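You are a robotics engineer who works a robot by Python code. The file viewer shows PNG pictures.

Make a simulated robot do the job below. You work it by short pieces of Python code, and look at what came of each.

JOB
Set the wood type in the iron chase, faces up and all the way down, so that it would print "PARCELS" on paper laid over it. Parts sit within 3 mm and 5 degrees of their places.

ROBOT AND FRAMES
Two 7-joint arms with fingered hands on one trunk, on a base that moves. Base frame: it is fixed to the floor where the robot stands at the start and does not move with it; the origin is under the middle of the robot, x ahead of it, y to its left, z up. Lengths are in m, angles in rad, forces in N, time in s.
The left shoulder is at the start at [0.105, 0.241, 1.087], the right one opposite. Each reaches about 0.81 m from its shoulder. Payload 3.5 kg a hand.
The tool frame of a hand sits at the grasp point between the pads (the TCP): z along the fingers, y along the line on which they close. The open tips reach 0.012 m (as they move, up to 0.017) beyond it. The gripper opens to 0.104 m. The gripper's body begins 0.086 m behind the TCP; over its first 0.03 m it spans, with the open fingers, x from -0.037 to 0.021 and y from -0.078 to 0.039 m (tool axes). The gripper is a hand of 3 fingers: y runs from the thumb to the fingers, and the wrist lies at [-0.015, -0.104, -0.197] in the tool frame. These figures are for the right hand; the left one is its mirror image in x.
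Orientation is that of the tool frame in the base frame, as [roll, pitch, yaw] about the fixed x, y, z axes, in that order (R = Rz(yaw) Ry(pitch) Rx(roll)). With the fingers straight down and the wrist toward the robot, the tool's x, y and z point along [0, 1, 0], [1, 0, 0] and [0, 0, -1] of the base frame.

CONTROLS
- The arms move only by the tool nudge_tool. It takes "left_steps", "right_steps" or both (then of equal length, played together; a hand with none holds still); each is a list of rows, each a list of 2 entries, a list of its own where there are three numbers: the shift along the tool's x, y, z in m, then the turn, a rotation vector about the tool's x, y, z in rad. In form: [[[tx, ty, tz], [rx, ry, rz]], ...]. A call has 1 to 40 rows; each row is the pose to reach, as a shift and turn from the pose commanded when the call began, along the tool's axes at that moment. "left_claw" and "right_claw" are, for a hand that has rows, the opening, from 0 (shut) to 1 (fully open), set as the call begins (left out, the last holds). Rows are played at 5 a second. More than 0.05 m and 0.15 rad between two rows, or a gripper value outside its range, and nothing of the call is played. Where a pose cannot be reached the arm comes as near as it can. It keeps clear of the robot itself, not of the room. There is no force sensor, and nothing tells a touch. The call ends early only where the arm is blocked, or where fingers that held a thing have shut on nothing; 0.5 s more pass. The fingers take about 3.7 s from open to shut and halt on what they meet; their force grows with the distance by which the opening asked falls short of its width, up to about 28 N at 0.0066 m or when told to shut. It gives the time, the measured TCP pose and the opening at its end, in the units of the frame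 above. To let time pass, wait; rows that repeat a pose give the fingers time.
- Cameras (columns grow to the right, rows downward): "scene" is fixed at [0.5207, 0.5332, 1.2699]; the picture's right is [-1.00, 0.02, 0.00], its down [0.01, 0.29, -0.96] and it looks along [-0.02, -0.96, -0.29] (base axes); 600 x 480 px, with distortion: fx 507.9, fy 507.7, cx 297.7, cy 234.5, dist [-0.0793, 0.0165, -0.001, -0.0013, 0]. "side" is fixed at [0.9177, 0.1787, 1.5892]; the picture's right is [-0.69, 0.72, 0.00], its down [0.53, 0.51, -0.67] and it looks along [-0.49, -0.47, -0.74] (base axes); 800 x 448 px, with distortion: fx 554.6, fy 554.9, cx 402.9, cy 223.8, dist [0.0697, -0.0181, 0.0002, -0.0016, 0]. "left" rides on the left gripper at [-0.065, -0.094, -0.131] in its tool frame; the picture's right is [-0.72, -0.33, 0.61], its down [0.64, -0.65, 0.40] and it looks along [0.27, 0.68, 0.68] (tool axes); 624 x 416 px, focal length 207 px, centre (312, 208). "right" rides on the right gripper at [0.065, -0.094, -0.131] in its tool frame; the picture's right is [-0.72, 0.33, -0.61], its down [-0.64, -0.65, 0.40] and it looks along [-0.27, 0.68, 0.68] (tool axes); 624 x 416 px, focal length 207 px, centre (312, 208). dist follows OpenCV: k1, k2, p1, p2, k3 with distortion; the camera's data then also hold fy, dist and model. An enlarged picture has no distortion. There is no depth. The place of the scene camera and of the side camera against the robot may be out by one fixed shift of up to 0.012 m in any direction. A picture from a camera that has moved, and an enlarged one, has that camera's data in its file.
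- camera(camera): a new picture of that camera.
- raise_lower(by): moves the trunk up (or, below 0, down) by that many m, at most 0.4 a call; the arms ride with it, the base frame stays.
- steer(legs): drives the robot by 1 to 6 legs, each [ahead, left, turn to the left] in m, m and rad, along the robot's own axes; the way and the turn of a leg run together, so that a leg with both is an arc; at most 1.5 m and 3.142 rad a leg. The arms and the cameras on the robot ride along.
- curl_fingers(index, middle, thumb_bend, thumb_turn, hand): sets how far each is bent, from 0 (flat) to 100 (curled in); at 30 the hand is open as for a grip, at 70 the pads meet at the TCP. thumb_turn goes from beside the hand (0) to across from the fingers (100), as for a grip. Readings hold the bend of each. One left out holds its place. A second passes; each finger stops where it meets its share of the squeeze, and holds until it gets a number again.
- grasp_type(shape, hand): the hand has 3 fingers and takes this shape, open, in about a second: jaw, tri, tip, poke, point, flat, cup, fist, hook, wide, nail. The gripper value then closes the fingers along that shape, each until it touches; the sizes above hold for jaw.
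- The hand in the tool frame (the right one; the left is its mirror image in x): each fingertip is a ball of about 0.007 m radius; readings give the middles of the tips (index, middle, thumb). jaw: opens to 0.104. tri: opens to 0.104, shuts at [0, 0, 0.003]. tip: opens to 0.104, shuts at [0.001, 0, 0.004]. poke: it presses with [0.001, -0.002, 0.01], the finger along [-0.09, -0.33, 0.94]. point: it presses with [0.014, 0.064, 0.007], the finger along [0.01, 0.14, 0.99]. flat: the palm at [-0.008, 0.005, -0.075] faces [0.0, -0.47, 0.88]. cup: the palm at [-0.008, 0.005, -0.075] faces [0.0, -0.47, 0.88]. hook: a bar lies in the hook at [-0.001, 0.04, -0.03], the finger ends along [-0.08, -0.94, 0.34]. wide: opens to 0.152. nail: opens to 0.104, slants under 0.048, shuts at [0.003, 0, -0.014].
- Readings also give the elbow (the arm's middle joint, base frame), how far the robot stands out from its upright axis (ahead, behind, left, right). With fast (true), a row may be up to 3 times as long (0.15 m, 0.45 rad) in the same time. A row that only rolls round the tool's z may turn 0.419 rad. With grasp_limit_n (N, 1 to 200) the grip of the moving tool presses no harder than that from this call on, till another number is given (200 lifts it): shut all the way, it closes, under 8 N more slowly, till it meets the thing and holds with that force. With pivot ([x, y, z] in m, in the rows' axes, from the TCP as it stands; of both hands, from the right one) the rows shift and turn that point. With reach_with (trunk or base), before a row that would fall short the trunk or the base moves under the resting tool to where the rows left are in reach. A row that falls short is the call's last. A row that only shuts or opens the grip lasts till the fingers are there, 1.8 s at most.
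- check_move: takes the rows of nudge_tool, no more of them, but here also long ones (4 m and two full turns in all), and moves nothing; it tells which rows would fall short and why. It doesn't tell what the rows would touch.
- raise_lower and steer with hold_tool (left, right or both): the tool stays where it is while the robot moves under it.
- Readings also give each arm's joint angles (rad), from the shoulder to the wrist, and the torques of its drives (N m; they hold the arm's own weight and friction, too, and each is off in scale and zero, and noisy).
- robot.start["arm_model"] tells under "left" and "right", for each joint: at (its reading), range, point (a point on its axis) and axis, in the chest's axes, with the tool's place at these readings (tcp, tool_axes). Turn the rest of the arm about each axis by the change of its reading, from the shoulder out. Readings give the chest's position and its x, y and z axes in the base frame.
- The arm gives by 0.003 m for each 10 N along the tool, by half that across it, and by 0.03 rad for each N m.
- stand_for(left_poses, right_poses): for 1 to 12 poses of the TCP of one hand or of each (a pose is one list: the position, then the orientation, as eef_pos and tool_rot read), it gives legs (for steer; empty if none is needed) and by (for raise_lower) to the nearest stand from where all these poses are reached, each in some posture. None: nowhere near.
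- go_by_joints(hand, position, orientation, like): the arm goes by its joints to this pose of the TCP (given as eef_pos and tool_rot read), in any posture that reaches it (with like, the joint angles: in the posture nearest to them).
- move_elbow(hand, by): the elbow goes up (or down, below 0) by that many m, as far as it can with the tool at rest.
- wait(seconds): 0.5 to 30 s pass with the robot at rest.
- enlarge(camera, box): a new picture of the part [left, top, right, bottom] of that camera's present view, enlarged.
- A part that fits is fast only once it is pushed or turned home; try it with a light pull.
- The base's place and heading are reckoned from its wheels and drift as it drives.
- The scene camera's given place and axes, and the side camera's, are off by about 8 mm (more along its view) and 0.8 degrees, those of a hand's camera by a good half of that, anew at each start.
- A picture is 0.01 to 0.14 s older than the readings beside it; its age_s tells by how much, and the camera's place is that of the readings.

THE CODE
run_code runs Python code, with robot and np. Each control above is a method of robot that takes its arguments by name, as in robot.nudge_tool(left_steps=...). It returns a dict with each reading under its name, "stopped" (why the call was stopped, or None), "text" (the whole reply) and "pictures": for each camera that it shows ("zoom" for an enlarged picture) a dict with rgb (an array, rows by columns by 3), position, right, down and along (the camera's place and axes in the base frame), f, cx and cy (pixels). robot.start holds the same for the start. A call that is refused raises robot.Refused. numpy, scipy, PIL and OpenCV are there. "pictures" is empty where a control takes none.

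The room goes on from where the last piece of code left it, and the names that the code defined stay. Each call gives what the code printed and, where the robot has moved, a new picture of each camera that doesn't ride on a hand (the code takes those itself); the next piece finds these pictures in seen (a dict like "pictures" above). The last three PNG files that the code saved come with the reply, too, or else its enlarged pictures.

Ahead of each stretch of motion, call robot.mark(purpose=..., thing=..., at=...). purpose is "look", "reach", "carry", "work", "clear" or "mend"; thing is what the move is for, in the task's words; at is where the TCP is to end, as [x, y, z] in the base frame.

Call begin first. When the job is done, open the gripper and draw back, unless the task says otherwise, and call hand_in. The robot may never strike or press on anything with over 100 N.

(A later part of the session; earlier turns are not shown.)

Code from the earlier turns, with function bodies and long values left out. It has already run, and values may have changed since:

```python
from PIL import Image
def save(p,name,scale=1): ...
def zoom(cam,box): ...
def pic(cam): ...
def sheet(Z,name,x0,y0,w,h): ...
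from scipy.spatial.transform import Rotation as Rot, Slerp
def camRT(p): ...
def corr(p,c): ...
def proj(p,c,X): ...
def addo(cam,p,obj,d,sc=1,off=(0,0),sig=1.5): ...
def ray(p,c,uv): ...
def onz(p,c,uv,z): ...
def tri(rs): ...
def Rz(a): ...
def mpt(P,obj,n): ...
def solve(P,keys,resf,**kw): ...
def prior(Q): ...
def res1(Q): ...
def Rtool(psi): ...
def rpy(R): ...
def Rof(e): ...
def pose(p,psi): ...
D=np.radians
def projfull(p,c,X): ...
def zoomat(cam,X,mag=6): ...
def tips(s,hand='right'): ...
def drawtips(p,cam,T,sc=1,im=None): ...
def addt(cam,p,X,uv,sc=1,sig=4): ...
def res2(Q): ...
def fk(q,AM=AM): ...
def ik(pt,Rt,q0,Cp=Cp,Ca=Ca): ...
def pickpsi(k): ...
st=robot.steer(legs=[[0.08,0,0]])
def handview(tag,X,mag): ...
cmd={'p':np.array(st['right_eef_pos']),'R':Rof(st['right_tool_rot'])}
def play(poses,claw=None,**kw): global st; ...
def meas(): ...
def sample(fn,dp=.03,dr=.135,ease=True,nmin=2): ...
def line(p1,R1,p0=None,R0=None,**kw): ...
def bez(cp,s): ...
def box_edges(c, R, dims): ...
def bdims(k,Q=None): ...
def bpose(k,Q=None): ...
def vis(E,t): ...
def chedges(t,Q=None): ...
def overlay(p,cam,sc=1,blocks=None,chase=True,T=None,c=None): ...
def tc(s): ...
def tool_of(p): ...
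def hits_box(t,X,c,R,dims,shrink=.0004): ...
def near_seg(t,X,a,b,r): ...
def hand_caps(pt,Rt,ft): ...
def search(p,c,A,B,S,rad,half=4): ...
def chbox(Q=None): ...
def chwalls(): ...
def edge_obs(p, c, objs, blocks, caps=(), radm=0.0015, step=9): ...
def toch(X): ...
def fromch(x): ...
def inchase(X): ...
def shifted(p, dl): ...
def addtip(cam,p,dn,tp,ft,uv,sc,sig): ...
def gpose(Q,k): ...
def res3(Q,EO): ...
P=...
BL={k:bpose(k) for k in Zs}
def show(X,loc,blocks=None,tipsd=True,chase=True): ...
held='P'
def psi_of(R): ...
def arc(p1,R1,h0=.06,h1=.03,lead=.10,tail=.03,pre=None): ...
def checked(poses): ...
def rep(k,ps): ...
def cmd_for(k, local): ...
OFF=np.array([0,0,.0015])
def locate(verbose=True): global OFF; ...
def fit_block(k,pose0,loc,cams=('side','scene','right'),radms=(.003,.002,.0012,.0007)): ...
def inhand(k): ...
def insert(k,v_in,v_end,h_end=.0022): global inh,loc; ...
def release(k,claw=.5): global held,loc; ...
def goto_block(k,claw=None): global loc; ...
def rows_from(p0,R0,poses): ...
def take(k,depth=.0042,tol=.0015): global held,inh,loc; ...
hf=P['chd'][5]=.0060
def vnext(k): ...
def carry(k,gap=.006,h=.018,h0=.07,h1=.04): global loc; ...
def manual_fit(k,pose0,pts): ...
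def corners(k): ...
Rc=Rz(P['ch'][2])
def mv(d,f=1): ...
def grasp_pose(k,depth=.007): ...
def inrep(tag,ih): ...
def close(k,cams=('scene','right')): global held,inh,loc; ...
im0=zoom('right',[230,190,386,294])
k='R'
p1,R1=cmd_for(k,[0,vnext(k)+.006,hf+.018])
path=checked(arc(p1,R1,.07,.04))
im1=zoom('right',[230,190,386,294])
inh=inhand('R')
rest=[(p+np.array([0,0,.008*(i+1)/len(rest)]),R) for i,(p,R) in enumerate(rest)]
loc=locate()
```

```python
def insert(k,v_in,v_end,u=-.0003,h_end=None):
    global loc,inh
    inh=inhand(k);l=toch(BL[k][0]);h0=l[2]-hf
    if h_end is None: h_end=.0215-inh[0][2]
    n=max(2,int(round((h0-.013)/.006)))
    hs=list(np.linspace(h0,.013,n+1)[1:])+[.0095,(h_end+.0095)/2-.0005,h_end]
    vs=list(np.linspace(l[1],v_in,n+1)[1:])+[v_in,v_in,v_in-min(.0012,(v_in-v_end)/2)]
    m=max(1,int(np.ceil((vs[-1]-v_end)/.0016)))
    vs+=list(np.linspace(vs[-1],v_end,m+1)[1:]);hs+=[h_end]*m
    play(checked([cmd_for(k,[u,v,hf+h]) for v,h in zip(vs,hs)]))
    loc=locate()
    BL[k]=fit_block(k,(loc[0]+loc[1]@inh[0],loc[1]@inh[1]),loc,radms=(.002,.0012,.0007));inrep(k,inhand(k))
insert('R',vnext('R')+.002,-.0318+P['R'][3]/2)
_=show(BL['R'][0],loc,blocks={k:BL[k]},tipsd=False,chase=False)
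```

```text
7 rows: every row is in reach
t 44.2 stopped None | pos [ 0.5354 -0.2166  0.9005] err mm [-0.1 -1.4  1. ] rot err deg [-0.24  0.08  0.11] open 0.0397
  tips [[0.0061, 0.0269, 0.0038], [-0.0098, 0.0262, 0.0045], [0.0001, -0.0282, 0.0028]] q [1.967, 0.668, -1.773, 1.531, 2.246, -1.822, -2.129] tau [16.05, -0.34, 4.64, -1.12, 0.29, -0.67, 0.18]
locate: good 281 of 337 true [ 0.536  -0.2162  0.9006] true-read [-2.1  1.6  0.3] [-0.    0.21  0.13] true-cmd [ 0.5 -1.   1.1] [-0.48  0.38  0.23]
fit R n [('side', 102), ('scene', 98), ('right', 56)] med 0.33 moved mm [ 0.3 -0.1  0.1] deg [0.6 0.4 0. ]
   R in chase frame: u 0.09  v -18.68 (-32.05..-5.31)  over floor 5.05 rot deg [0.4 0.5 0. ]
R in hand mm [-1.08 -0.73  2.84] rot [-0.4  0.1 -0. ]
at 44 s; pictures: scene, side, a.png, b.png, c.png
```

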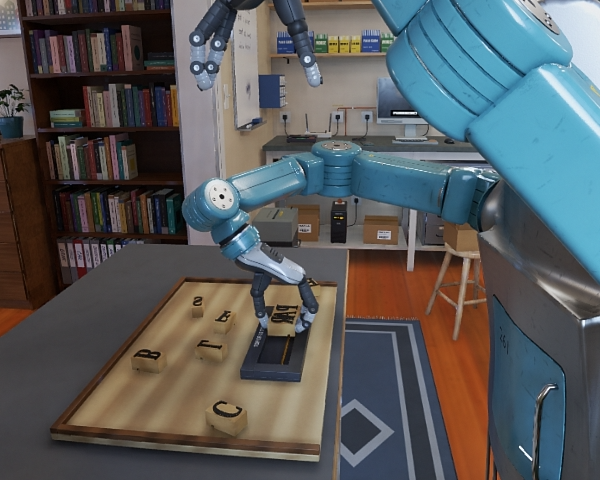

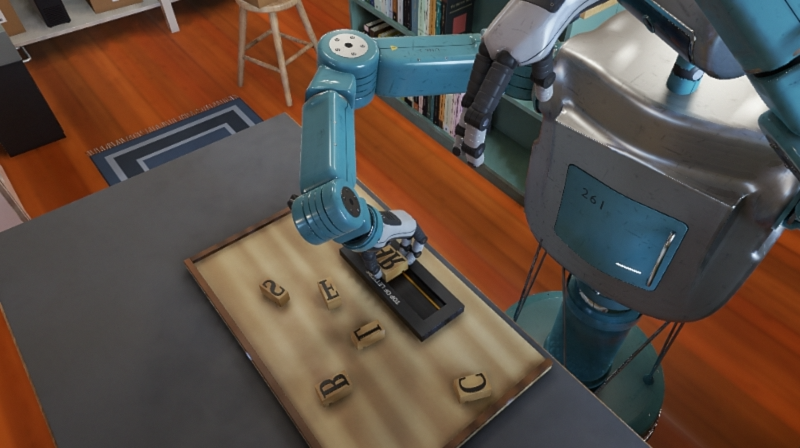

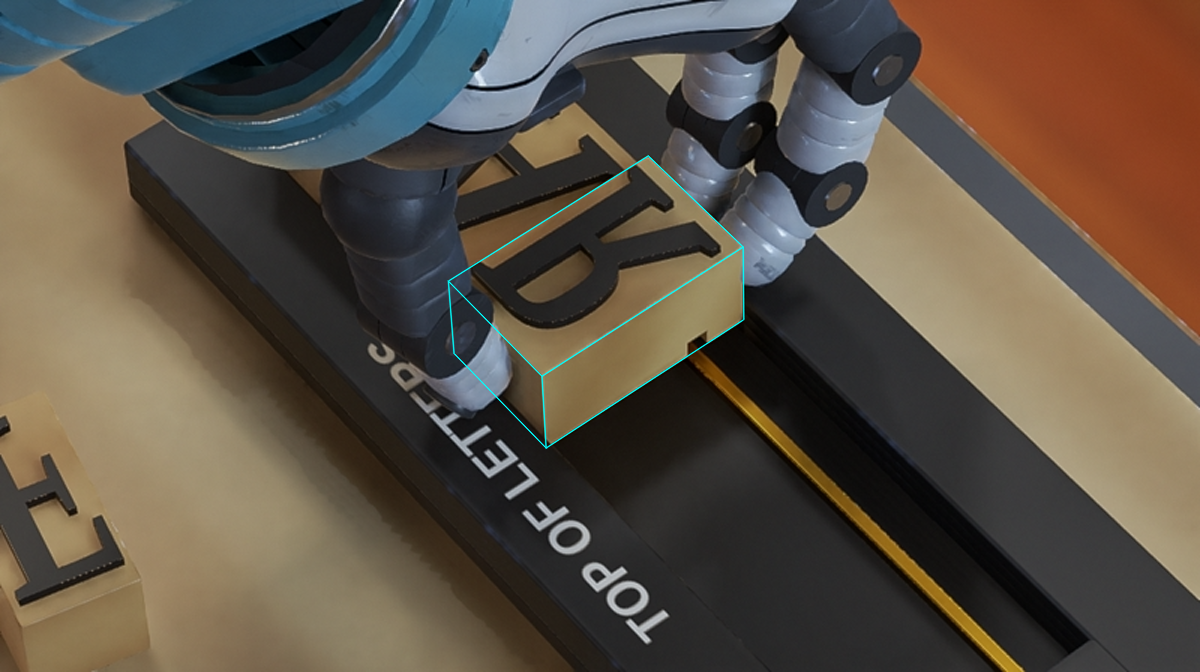

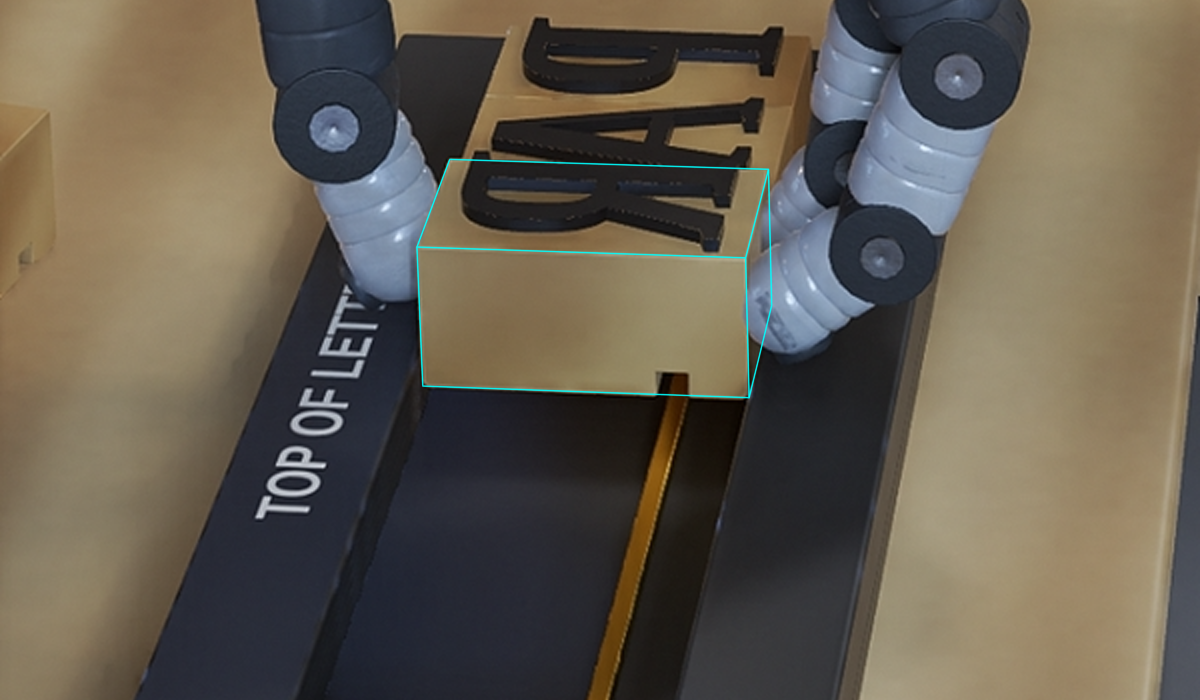

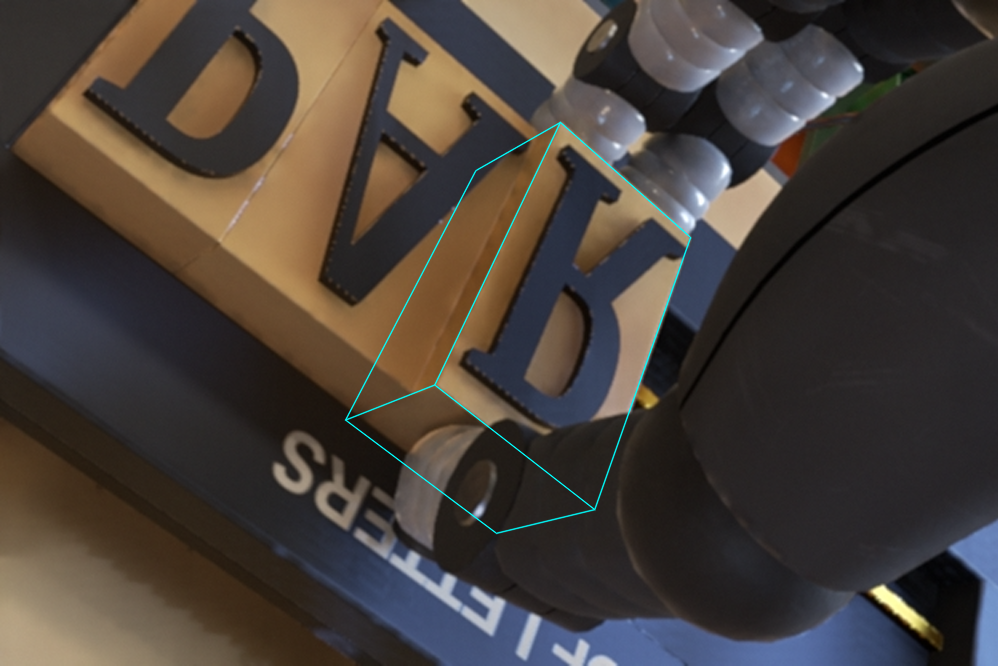

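```python
BL['A']=(fromch([0,-.0321-P['A'][3]/2,hf]),Rc);BL['P']=(fromch([0,-.0321-P['A'][3]-P['P'][3]/2,hf]),Rc)
release('R',.55)
_=show(BL['R'][0],loc,blocks={k:BL[k]},tipsd=False,chase=False)
# clearance of the path to C from the left hand
def clearance(poses):
    Cp=np.array(st['chest position']);Ca=np.array(st['chest axes']).T;q=np.array(st['right_joint angles'])
    Lp=np.vstack([tips(st,'left'),fk(st['left_joint angles'],robot.start['arm_model']['left'])[2][2:]@Ca.T+Cp]);out=[]
    for p,R in poses[::3]+[poses[-1]]:
        q,e=ik(p,R,q,Cp,Ca);J=fk(q)[2]@Ca.T+Cp
        S=np.vstack([np.linspace(J[i],J[i+1],6) for i in range(2,6)])
        out.append(round(float(np.linalg.norm(S[:,None]-Lp[None],axis=2).min()),3))
    return out
g,Rg=grasp_pose('C');pth=checked(arc(g+[0,0,.026]-OFF,Rg,.055,.025));print(clearance(pth),st['right_elbow'])
```

```text
t 45.5 stopped None | pos [ 0.5353 -0.2171  0.9003] err mm [-0.2 -1.9  0.8] rot err deg [-0.24  0.08  0.11] open 0.0584
  tips [[0.0065, 0.0375, 0.0047], [-0.0116, 0.0364, 0.0042], [-0.0005, -0.0362, 0.0027]] q [1.969, 0.668, -1.775, 1.531, 2.244, -1.822, -2.131] tau [16.15, 0.0, 4.7, -0.88, 0.33, -0.38, 0.13]
locate: good 263 of 332 true [ 0.536  -0.2166  0.9005] true-read [-2.   1.7  0.3] [-0.    0.24  0.12] true-cmd [ 0.5 -1.4  1. ] [-0.49  0.38  0.27]
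fit R n [('side', 98), ('scene', 80), ('right', 35)] med 0.29 moved mm [0.2 0.3 0.1] deg [ 0.4  0.5 -0. ]
   R in chase frame: u 0.07  v -18.24 (-31.61..-4.87)  over floor 0.14 rot deg [ 0.3  0.6 -0. ]
28 rows: every row is in reach
[0.24, 0.231, 0.233, 0.227, 0.215, 0.194, 0.162, 0.148, 0.135, 0.129, 0.128] [0.4389, -0.4069, 1.118]
at 46 s; pictures: scene, side, a.png, b.png, c.png
```

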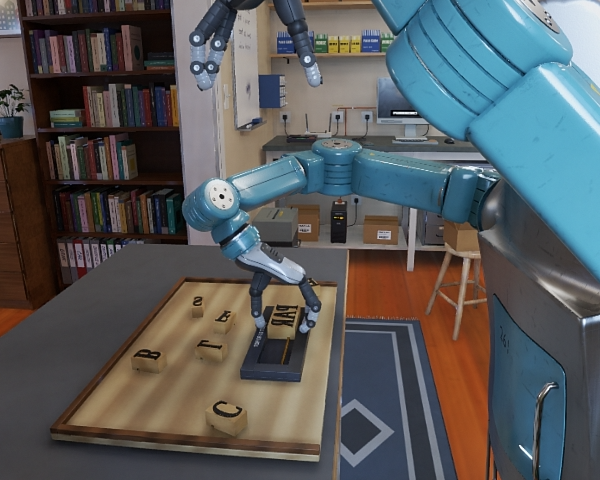

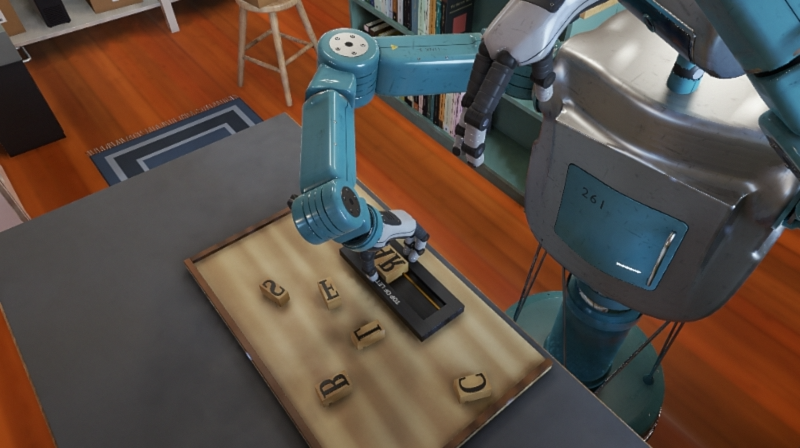

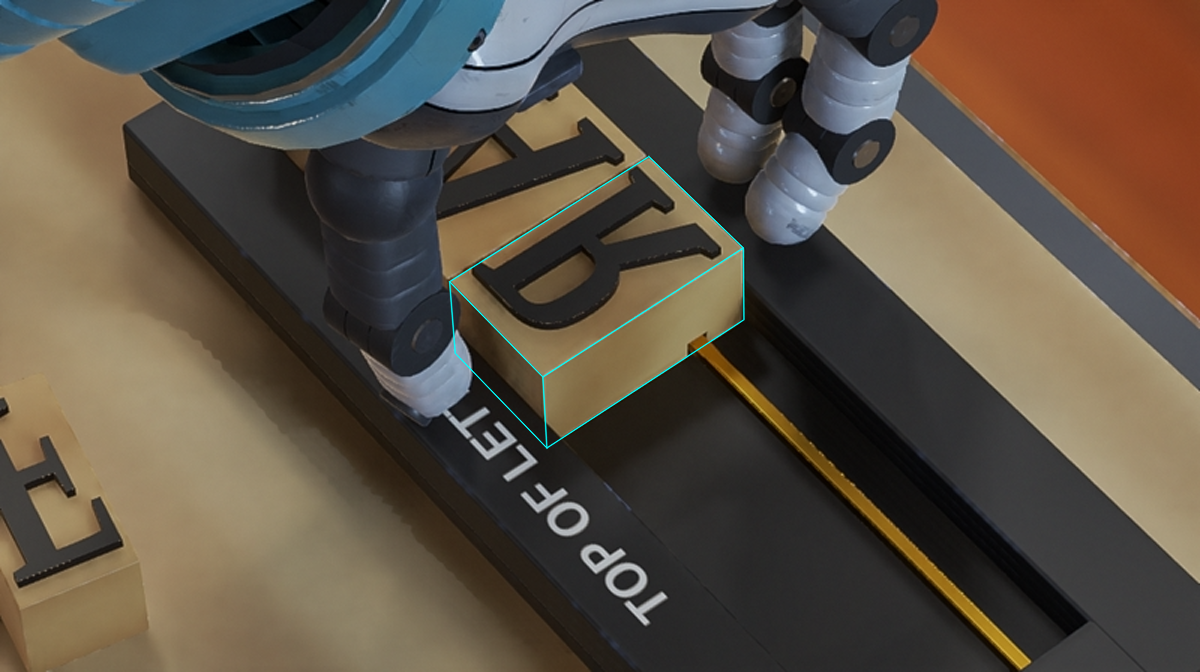

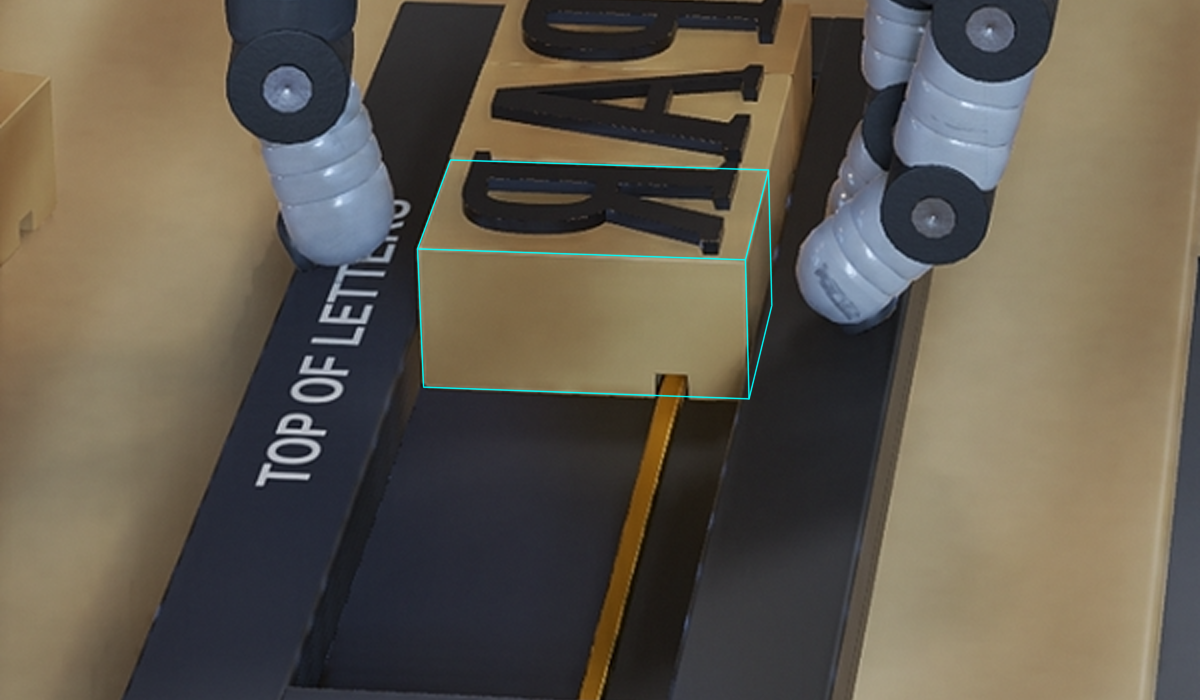

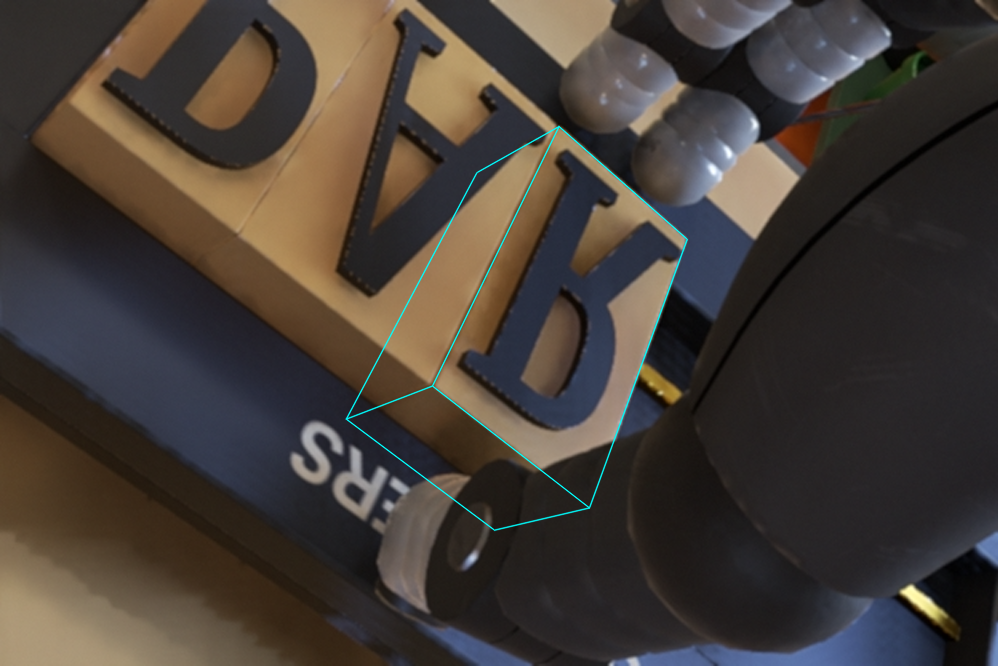

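```python
def worst(poses):
    Cp=np.array(st['chest position']);Ca=np.array(st['chest axes']).T
    J=fk(st['right_joint angles'])[2]@Ca.T+Cp;S=J[1];a=np.linalg.norm(J[3]-J[1]);b=np.linalg.norm(J[5]-J[3]);wl=cmd['R'].T@(J[5]-cmd['p'])
    Lp=np.vstack([tips(st,'left'),tips(st,'left')+[0,0,.05],pic('left')['position'],fk(st['left_joint angles'],robot.start['arm_model']['left'])[2][2:]@Ca.T+Cp]);out=[]
    for p,R in poses:
        W=p+R@wl;d=np.linalg.norm(W-S);n=(W-S)/d;x=(a*a-b*b+d*d)/(2*d);r=np.sqrt(max(a*a-x*x,0));e1=np.array([0,0,1.])-n*n[2];e1/=np.linalg.norm(e1);e2=np.cross(n,e1);m=[]
        for ang in D([0,20,40]):
            E=S+n*x+r*(np.cos(ang)*e1+np.sin(ang)*e2);Q=np.vstack([np.linspace(S,E,15),np.linspace(E,W,15)])
            m.append(np.linalg.norm(Q[:,None]-Lp[None],axis=2).min())
        out.append(m)
    return np.round(np.array(out).T,3)
print(worst(pth)[:,14:])
for q in ([2.306, 0.508, -2.175, 1.679, 1.29, -1.119, 1.578],[2.149, 0.443, -2.042, 1.368, 2.201, -0.728, -0.424]):
    J=fk(q)[2]@np.array(st['chest axes'])+st['chest position'];n=J[5]-J[1];n/=np.linalg.norm(n);e=J[3]-J[1];e-=n*(e@n);print(J[3],np.degrees(np.arccos(e[2]/np.linalg.norm(e))))
```

```text
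[[0.164 0.158 0.148 0.138 0.127 0.118 0.109 0.103 0.098 0.094 0.093 0.093 0.094 0.096]
 [0.192 0.181 0.169 0.157 0.145 0.133 0.122 0.112 0.103 0.095 0.089 0.085 0.083 0.085]
 [0.205 0.193 0.181 0.169 0.158 0.147 0.137 0.128 0.119 0.111 0.105 0.1   0.098 0.1  ]]
[ 0.4336 -0.3676  1.2046] 59.08488935545719
[ 0.4556 -0.3478  1.17  ] 65.03943750785109
at 46 s; pictures: none, as the robot has not moved
```

```python
OFF=np.array([.0005,-.002,.0003])
goto_block('C')
_=show(BL['C'][0]+[0,0,.02],loc)
```

```text
28 rows: every row is in reach
t 51.6 stopped None | pos [0.6041 0.0054 0.9159] err mm [ 0.8 -0.3 -0.1] rot err deg [-0.21  0.09 -0.18] open 0.058
  tips [[0.0064, 0.0355, 0.0036], [-0.0116, 0.0364, 0.0042], [-0.0005, -0.0362, 0.0027]] q [2.314, -0.026, -2.014, 1.667, 1.497, -1.452, 2.166] tau [14.83, 3.26, 4.21, -2.75, -0.39, -0.23, 0.09]
locate: good 67 of 71 true [0.6047 0.0025 0.9154] true-read [ 0.8 -2.4  0.7] [ 0.04 -0.07  0.15] true-cmd [ 1.4 -3.1 -0.6] [ 0.1  -0.09  0.02]
want [0.6038 0.0037 0.8903]
at 52 s; pictures: scene, side, a.png, b.png, c.png
```

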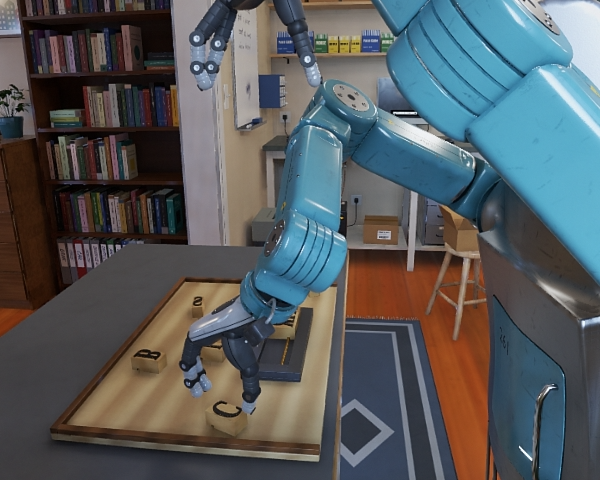

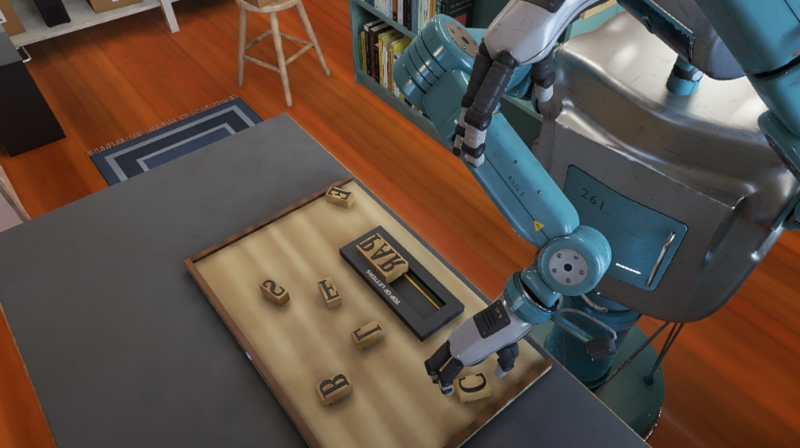

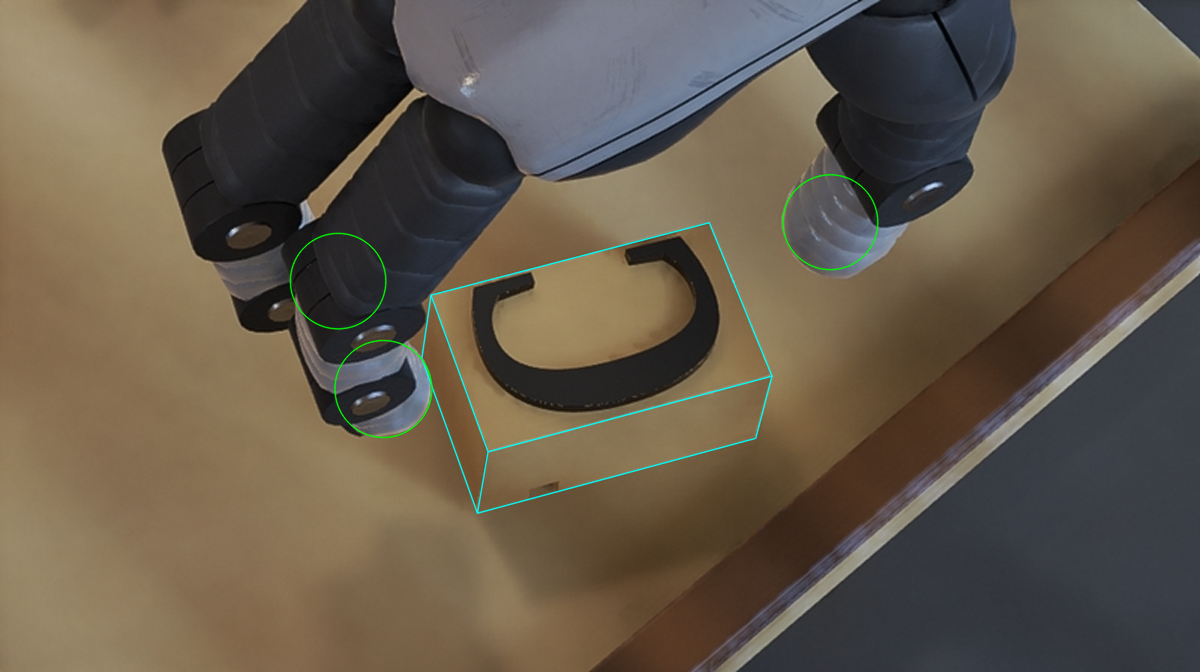

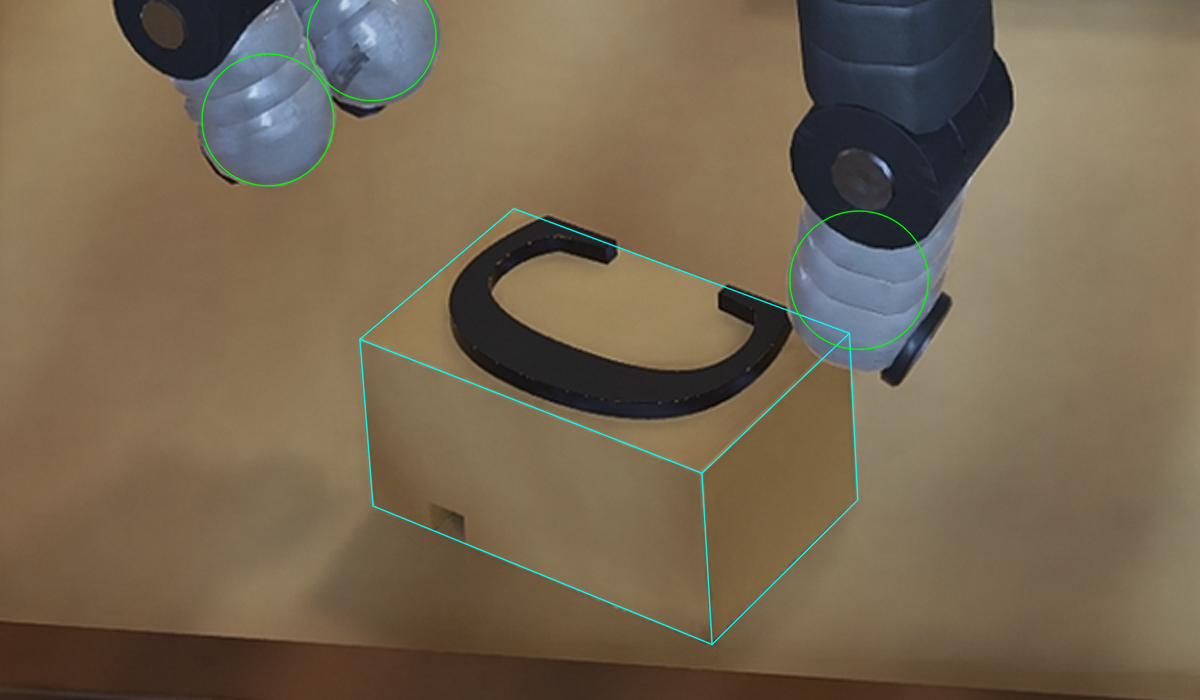

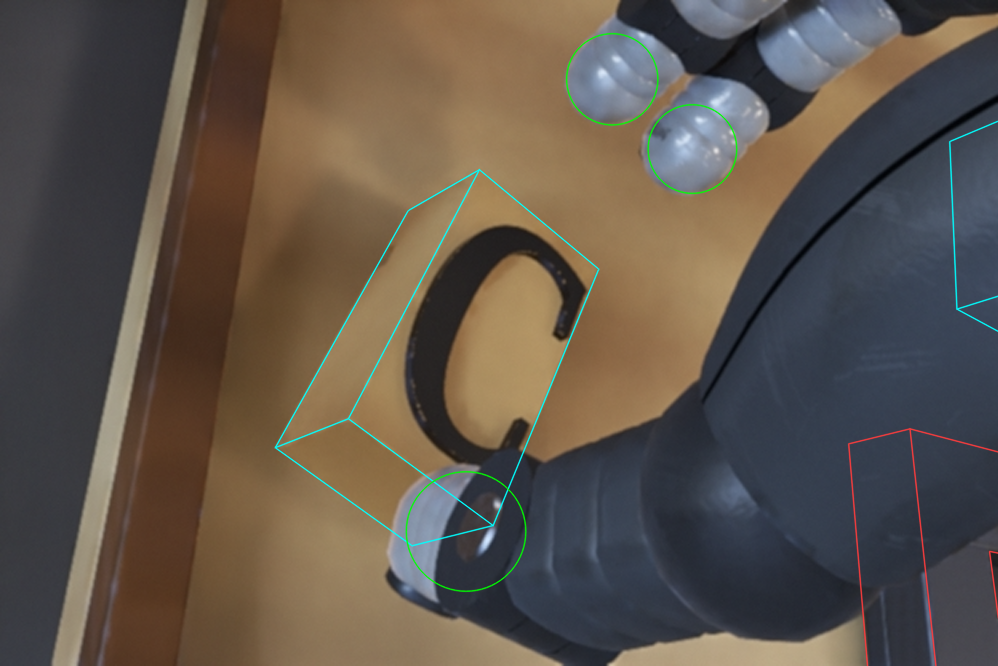

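```python
def close(k,cams=('scene','right')):
    global loc,held,inh
    play([(cmd['p'],cmd['R'])],claw=.33,grasp_limit_n=12)
    held=k;BL[k]=fit_block(k,BL[k],loc,cams,radms=(.002,.0012,.0007));inh=inhand(k);inrep(k,inh)
k='C';take(k,.0074,.002)
_=show(BL[k][0]+[0,0,.01],loc,blocks={k:BL[k]},tipsd=False,chase=False)
```

```text
t 52.8 stopped None | pos [0.603  0.0052 0.89  ] err mm [ 0.6 -1.6 -0.6] rot err deg [-0.17 -0.07 -0.06] open 0.058
  tips [[0.0064, 0.0355, 0.0036], [-0.0116, 0.0364, 0.0042], [-0.0005, -0.0362, 0.0027]] q [2.236, -0.026, -2.004, 1.676, 1.422, -1.475, 2.203] tau [15.03, 2.81, 3.95, -2.01, -0.5, -0.27, 0.21]
locate: good 65 of 73 true [0.6036 0.0034 0.8903] true-read [-0.2 -2.5 -0.8] [0.02 0.07 0.25] true-cmd [ 1.1 -3.4 -0.3] [ 0.09 -0.01  0.06]
grasp error (tool axes, mm) [-0.4 -0.1 -0.4]
t 54.3 stopped None | pos [0.6028 0.0051 0.89  ] err mm [ 0.4 -1.7 -0.6] rot err deg [-0.17 -0.07 -0.06] open 0.0394
  tips [[0.0061, 0.0264, 0.0034], [-0.0109, 0.0272, 0.0041], [0.0, -0.0268, 0.0038]] q [2.236, -0.024, -2.004, 1.676, 1.422, -1.475, 2.203] tau [15.42, 2.4, 4.14, -2.4, -0.5, -0.37, 0.16]
fit C n [('scene', 117), ('right', 100)] med 0.4 moved mm [-0.2  0.6  0.9] deg [-0.1  0.7 -0.8]
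C in hand mm [-0.79 -1.41  2.66] rot [ 0.5 -0.5  0.9]
at 54 s; pictures: scene, side, a.png, b.png, c.png
```

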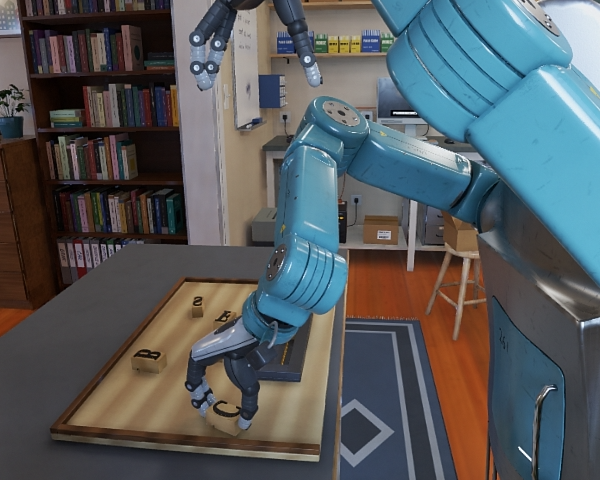

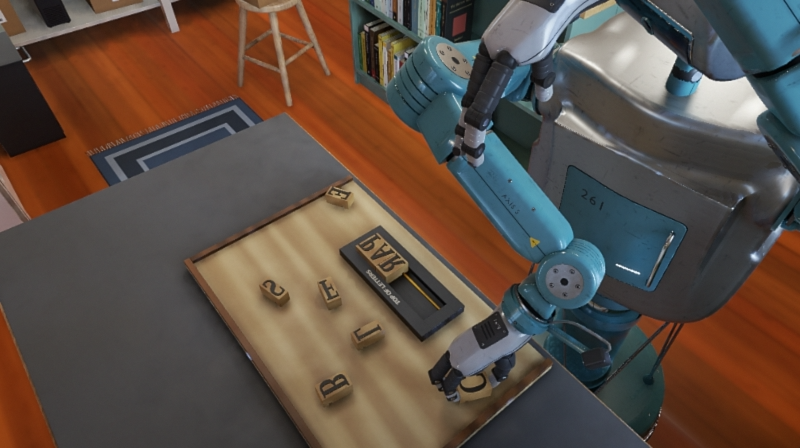

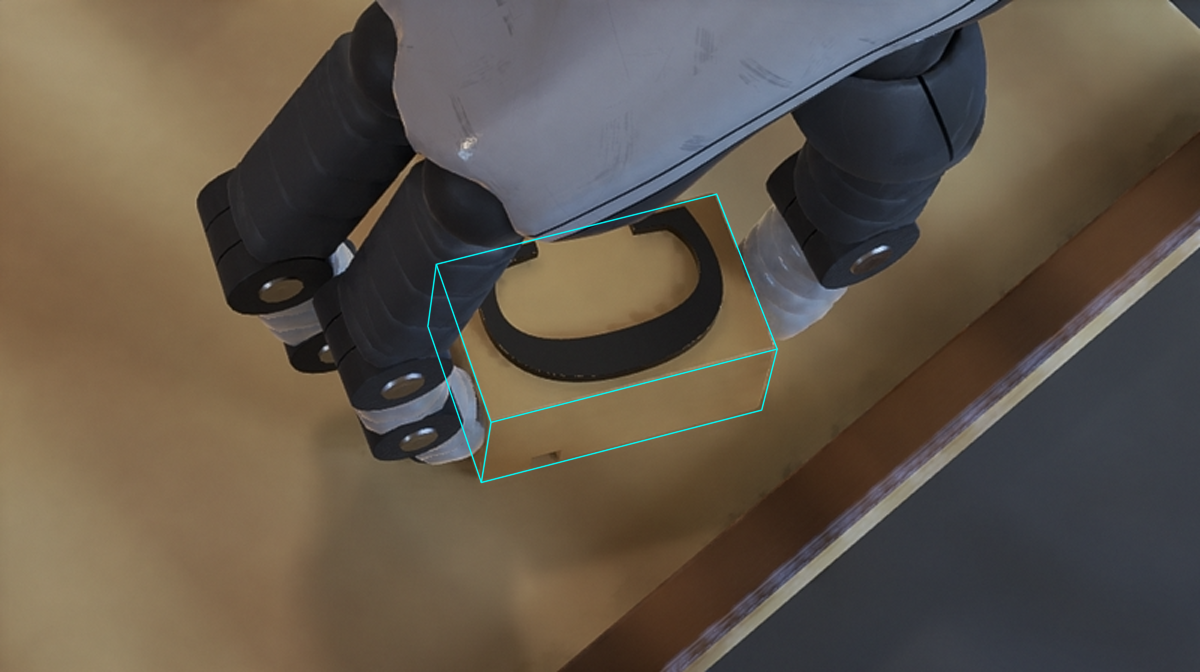

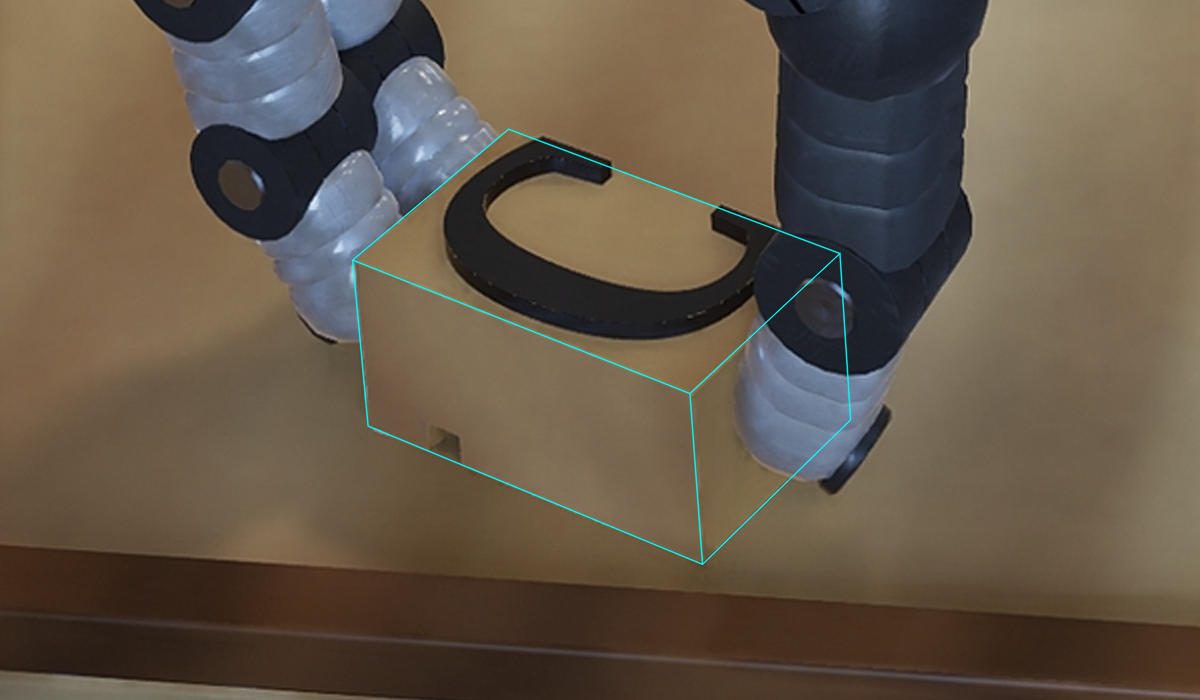

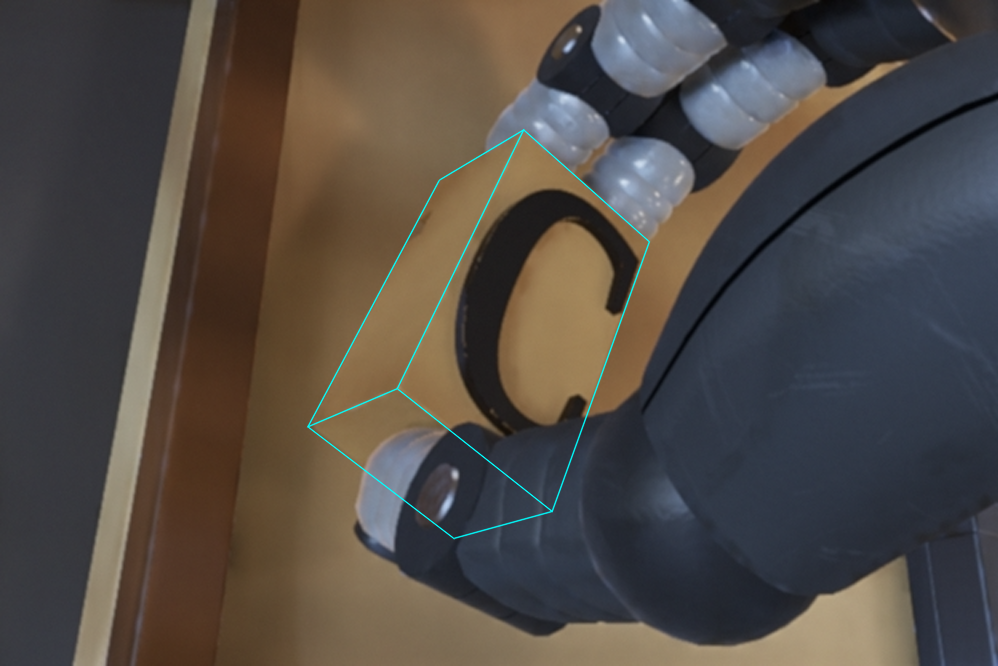

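```python
OFFC=np.array([.0005,-.001,.0008])
def carry(k,gap=.004,h=.025,h0=.06,h1=.03):
    global loc,OFF
    p1,R1=cmd_for(k,[0,vnext(k)+gap,hf+h]);p1=p1+(loc[0]-cmd['p'])-OFFC
    robot.mark(purpose='carry',thing='wood type '+k,at=[float(a) for a in cmd_for(k,[0,vnext(k),hf+.005])[0]])
    play(checked(arc(p1,R1,h0,h1)));OFF=OFFC
    loc=locate()
    BL[k]=fit_block(k,(loc[0]+loc[1]@inh[0],loc[1]@inh[1]),loc);inrep(k,inhand(k))
carry('C')
_=show(BL[k][0],loc,blocks={k:BL[k]},tipsd=False)
```

```text
28 rows: every row is in reach
t 60.4 stopped None | pos [ 0.5388 -0.1854  0.919 ] err mm [ 0.2 -1.2 -0.6] rot err deg [ 0.01 -0.1  -0.1 ] open 0.039
  tips [[0.0062, 0.0258, 0.0038], [-0.0109, 0.0272, 0.0041], [0.0, -0.0268, 0.0038]] q [1.909, 0.576, -1.63, 1.48, 2.231, -1.904, -2.023] tau [17.05, 0.75, 4.8, -0.58, 0.33, -0.26, 0.19]
locate: good 334 of 372 true [ 0.5383 -0.1856  0.9196] true-read [-3.6  1.3 -0.2] [0.06 0.27 0.29] true-cmd [-0.2 -1.4 -0. ] [-0.26  0.14  0.05]
fit C n [('side', 105), ('scene', 90), ('right', 99)] med 0.44 moved mm [-0.3  0.5 -0.8] deg [-0.3  0.1  0.6]
   C in chase frame: u -1.06  v 11.78 (-1.07..24.63)  over floor 23.35 rot deg [-0.5  0.2  0.6]
C in hand mm [-1.25 -1.11  3.45] rot [ 0.4 -0.1  0.3]
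at 60 s; pictures: scene, side, a.png, b.png, c.png
```

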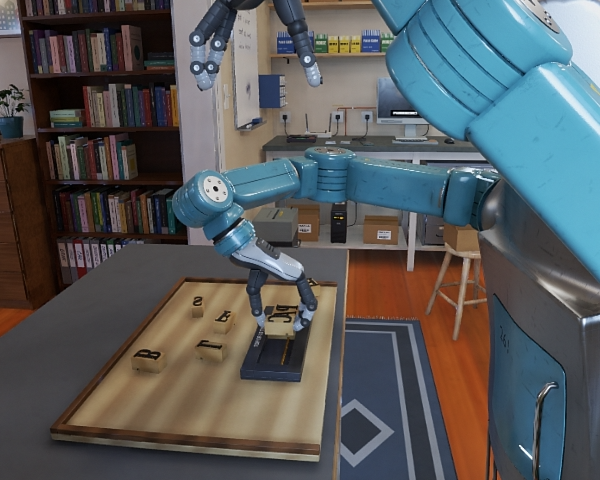

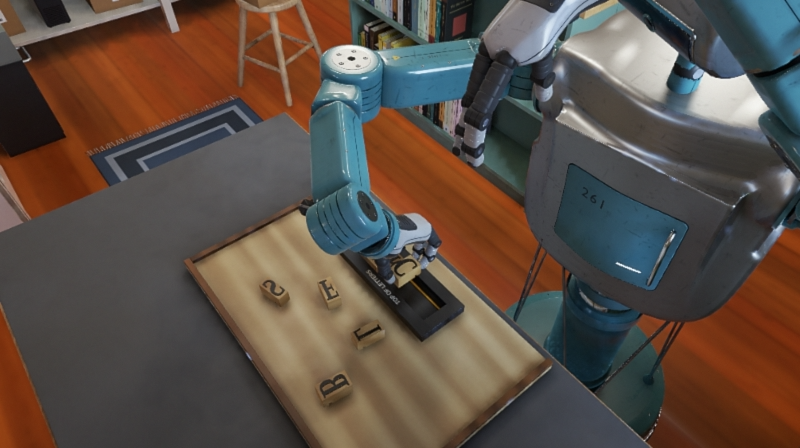

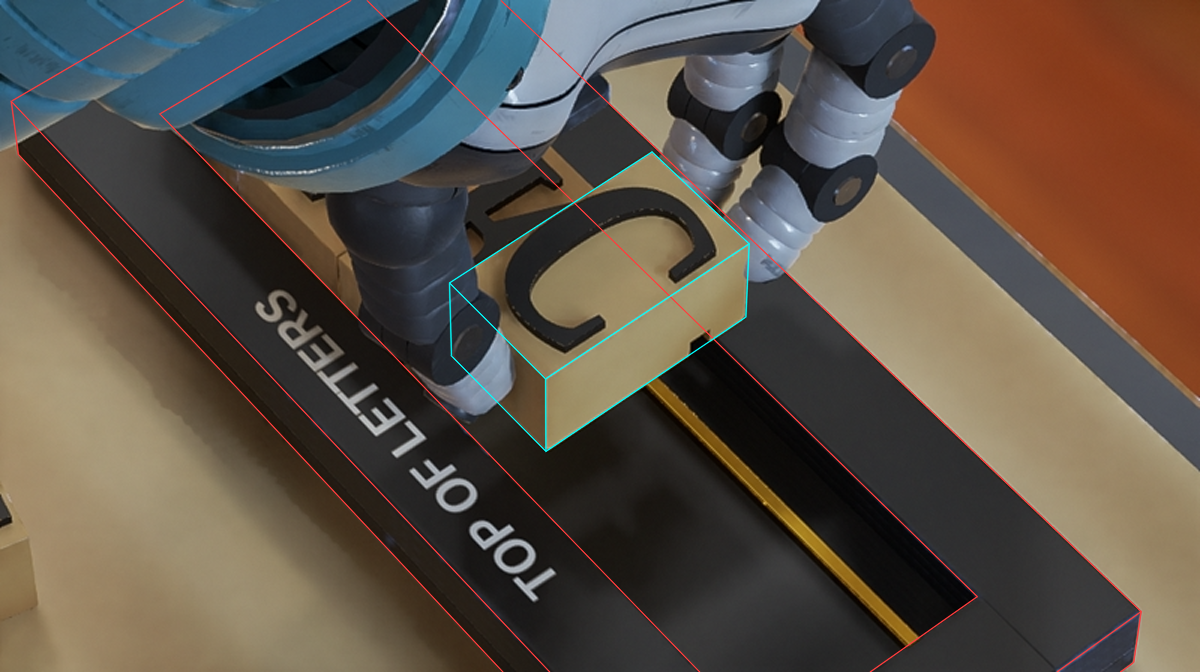

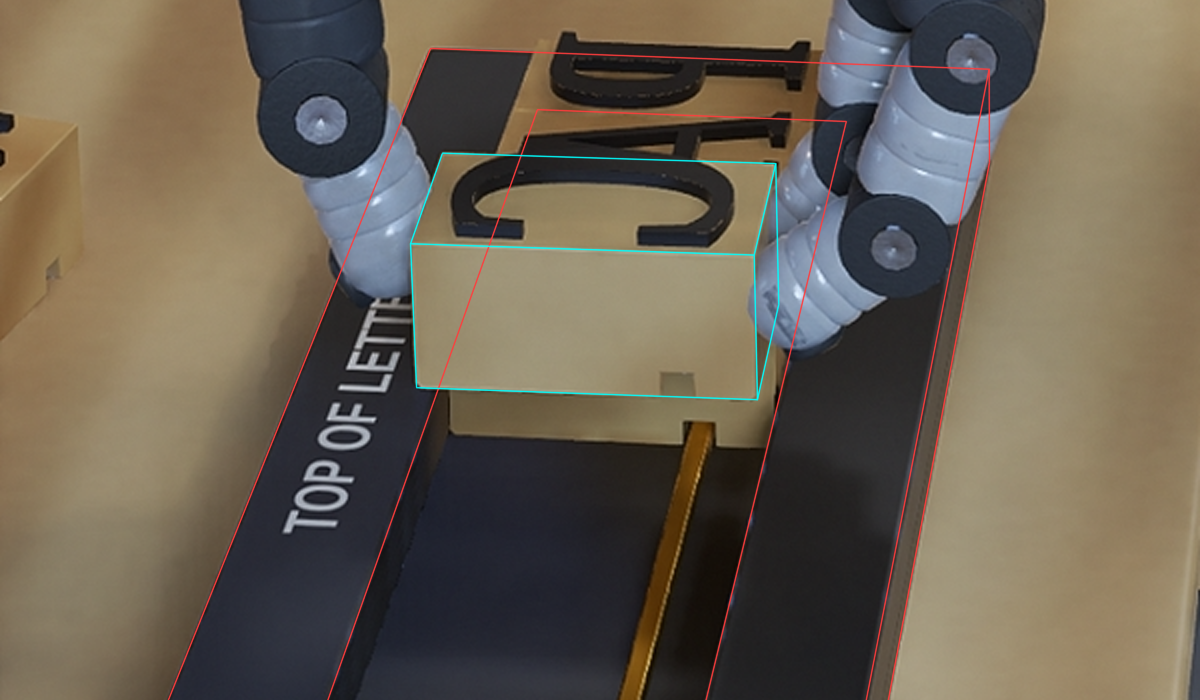

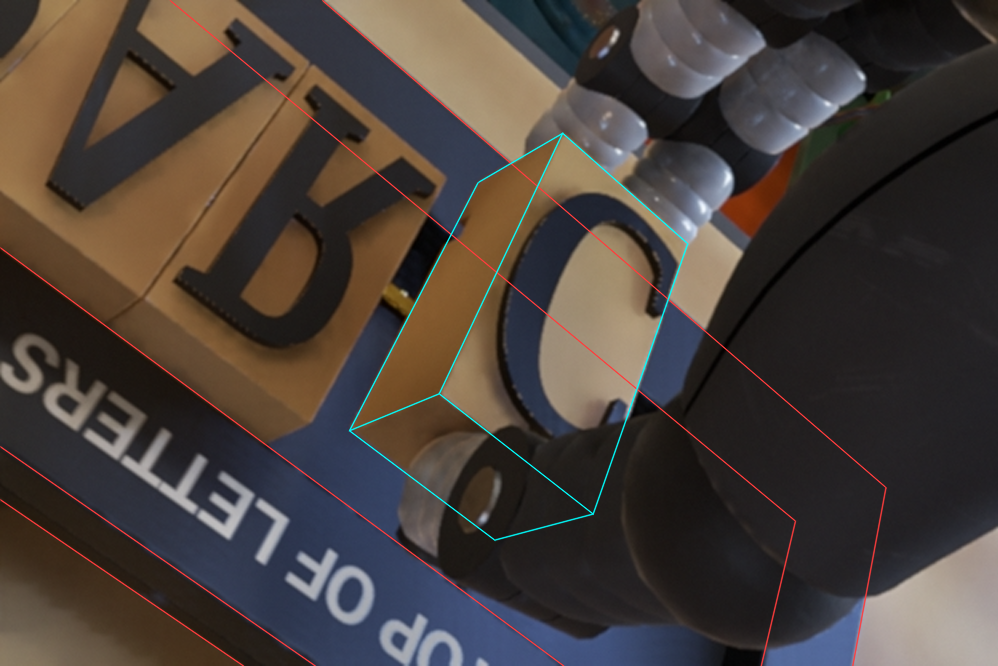

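```python
insert('C',vnext('C')+.0018,vnext('C')-.0001,u=-.0003)
_=show(BL[k][0],loc,blocks={k:BL[k]},tipsd=False,chase=False)
```

```text
6 rows: every row is in reach
t 61.9 stopped None | pos [ 0.5392 -0.1879  0.8999] err mm [ 0.5  0.4 -0.4] rot err deg [ 0.    0.11 -0.02] open 0.039
  tips [[0.0062, 0.0258, 0.0038], [-0.0109, 0.0272, 0.0041], [0.0, -0.0268, 0.0038]] q [1.895, 0.592, -1.667, 1.487, 2.215, -1.862, -2.054] tau [16.51, 0.48, 4.82, -0.63, 0.33, -0.43, 0.13]
locate: good 316 of 417 true [ 0.5392 -0.1898  0.9008] true-read [-3.   1.6 -0.9] [-0.04  0.23  0.18] true-cmd [ 0.4 -1.5  0.4] [-0.3   0.41  0.08]
fit C n [('side', 98), ('scene', 85), ('right', 50)] med 0.33 moved mm [ 0.   0.1 -0.1] deg [ 0.7 -0.1  0. ]
   C in chase frame: u 0.35  v 8.24 (-4.61..21.09)  over floor 4.46 rot deg [0.6 0.2 0. ]
C in hand mm [-1.42 -1.13  3.53] rot [ 0.5 -0.8  0.2]
at 62 s; pictures: scene, side, a.png, b.png, c.png
```

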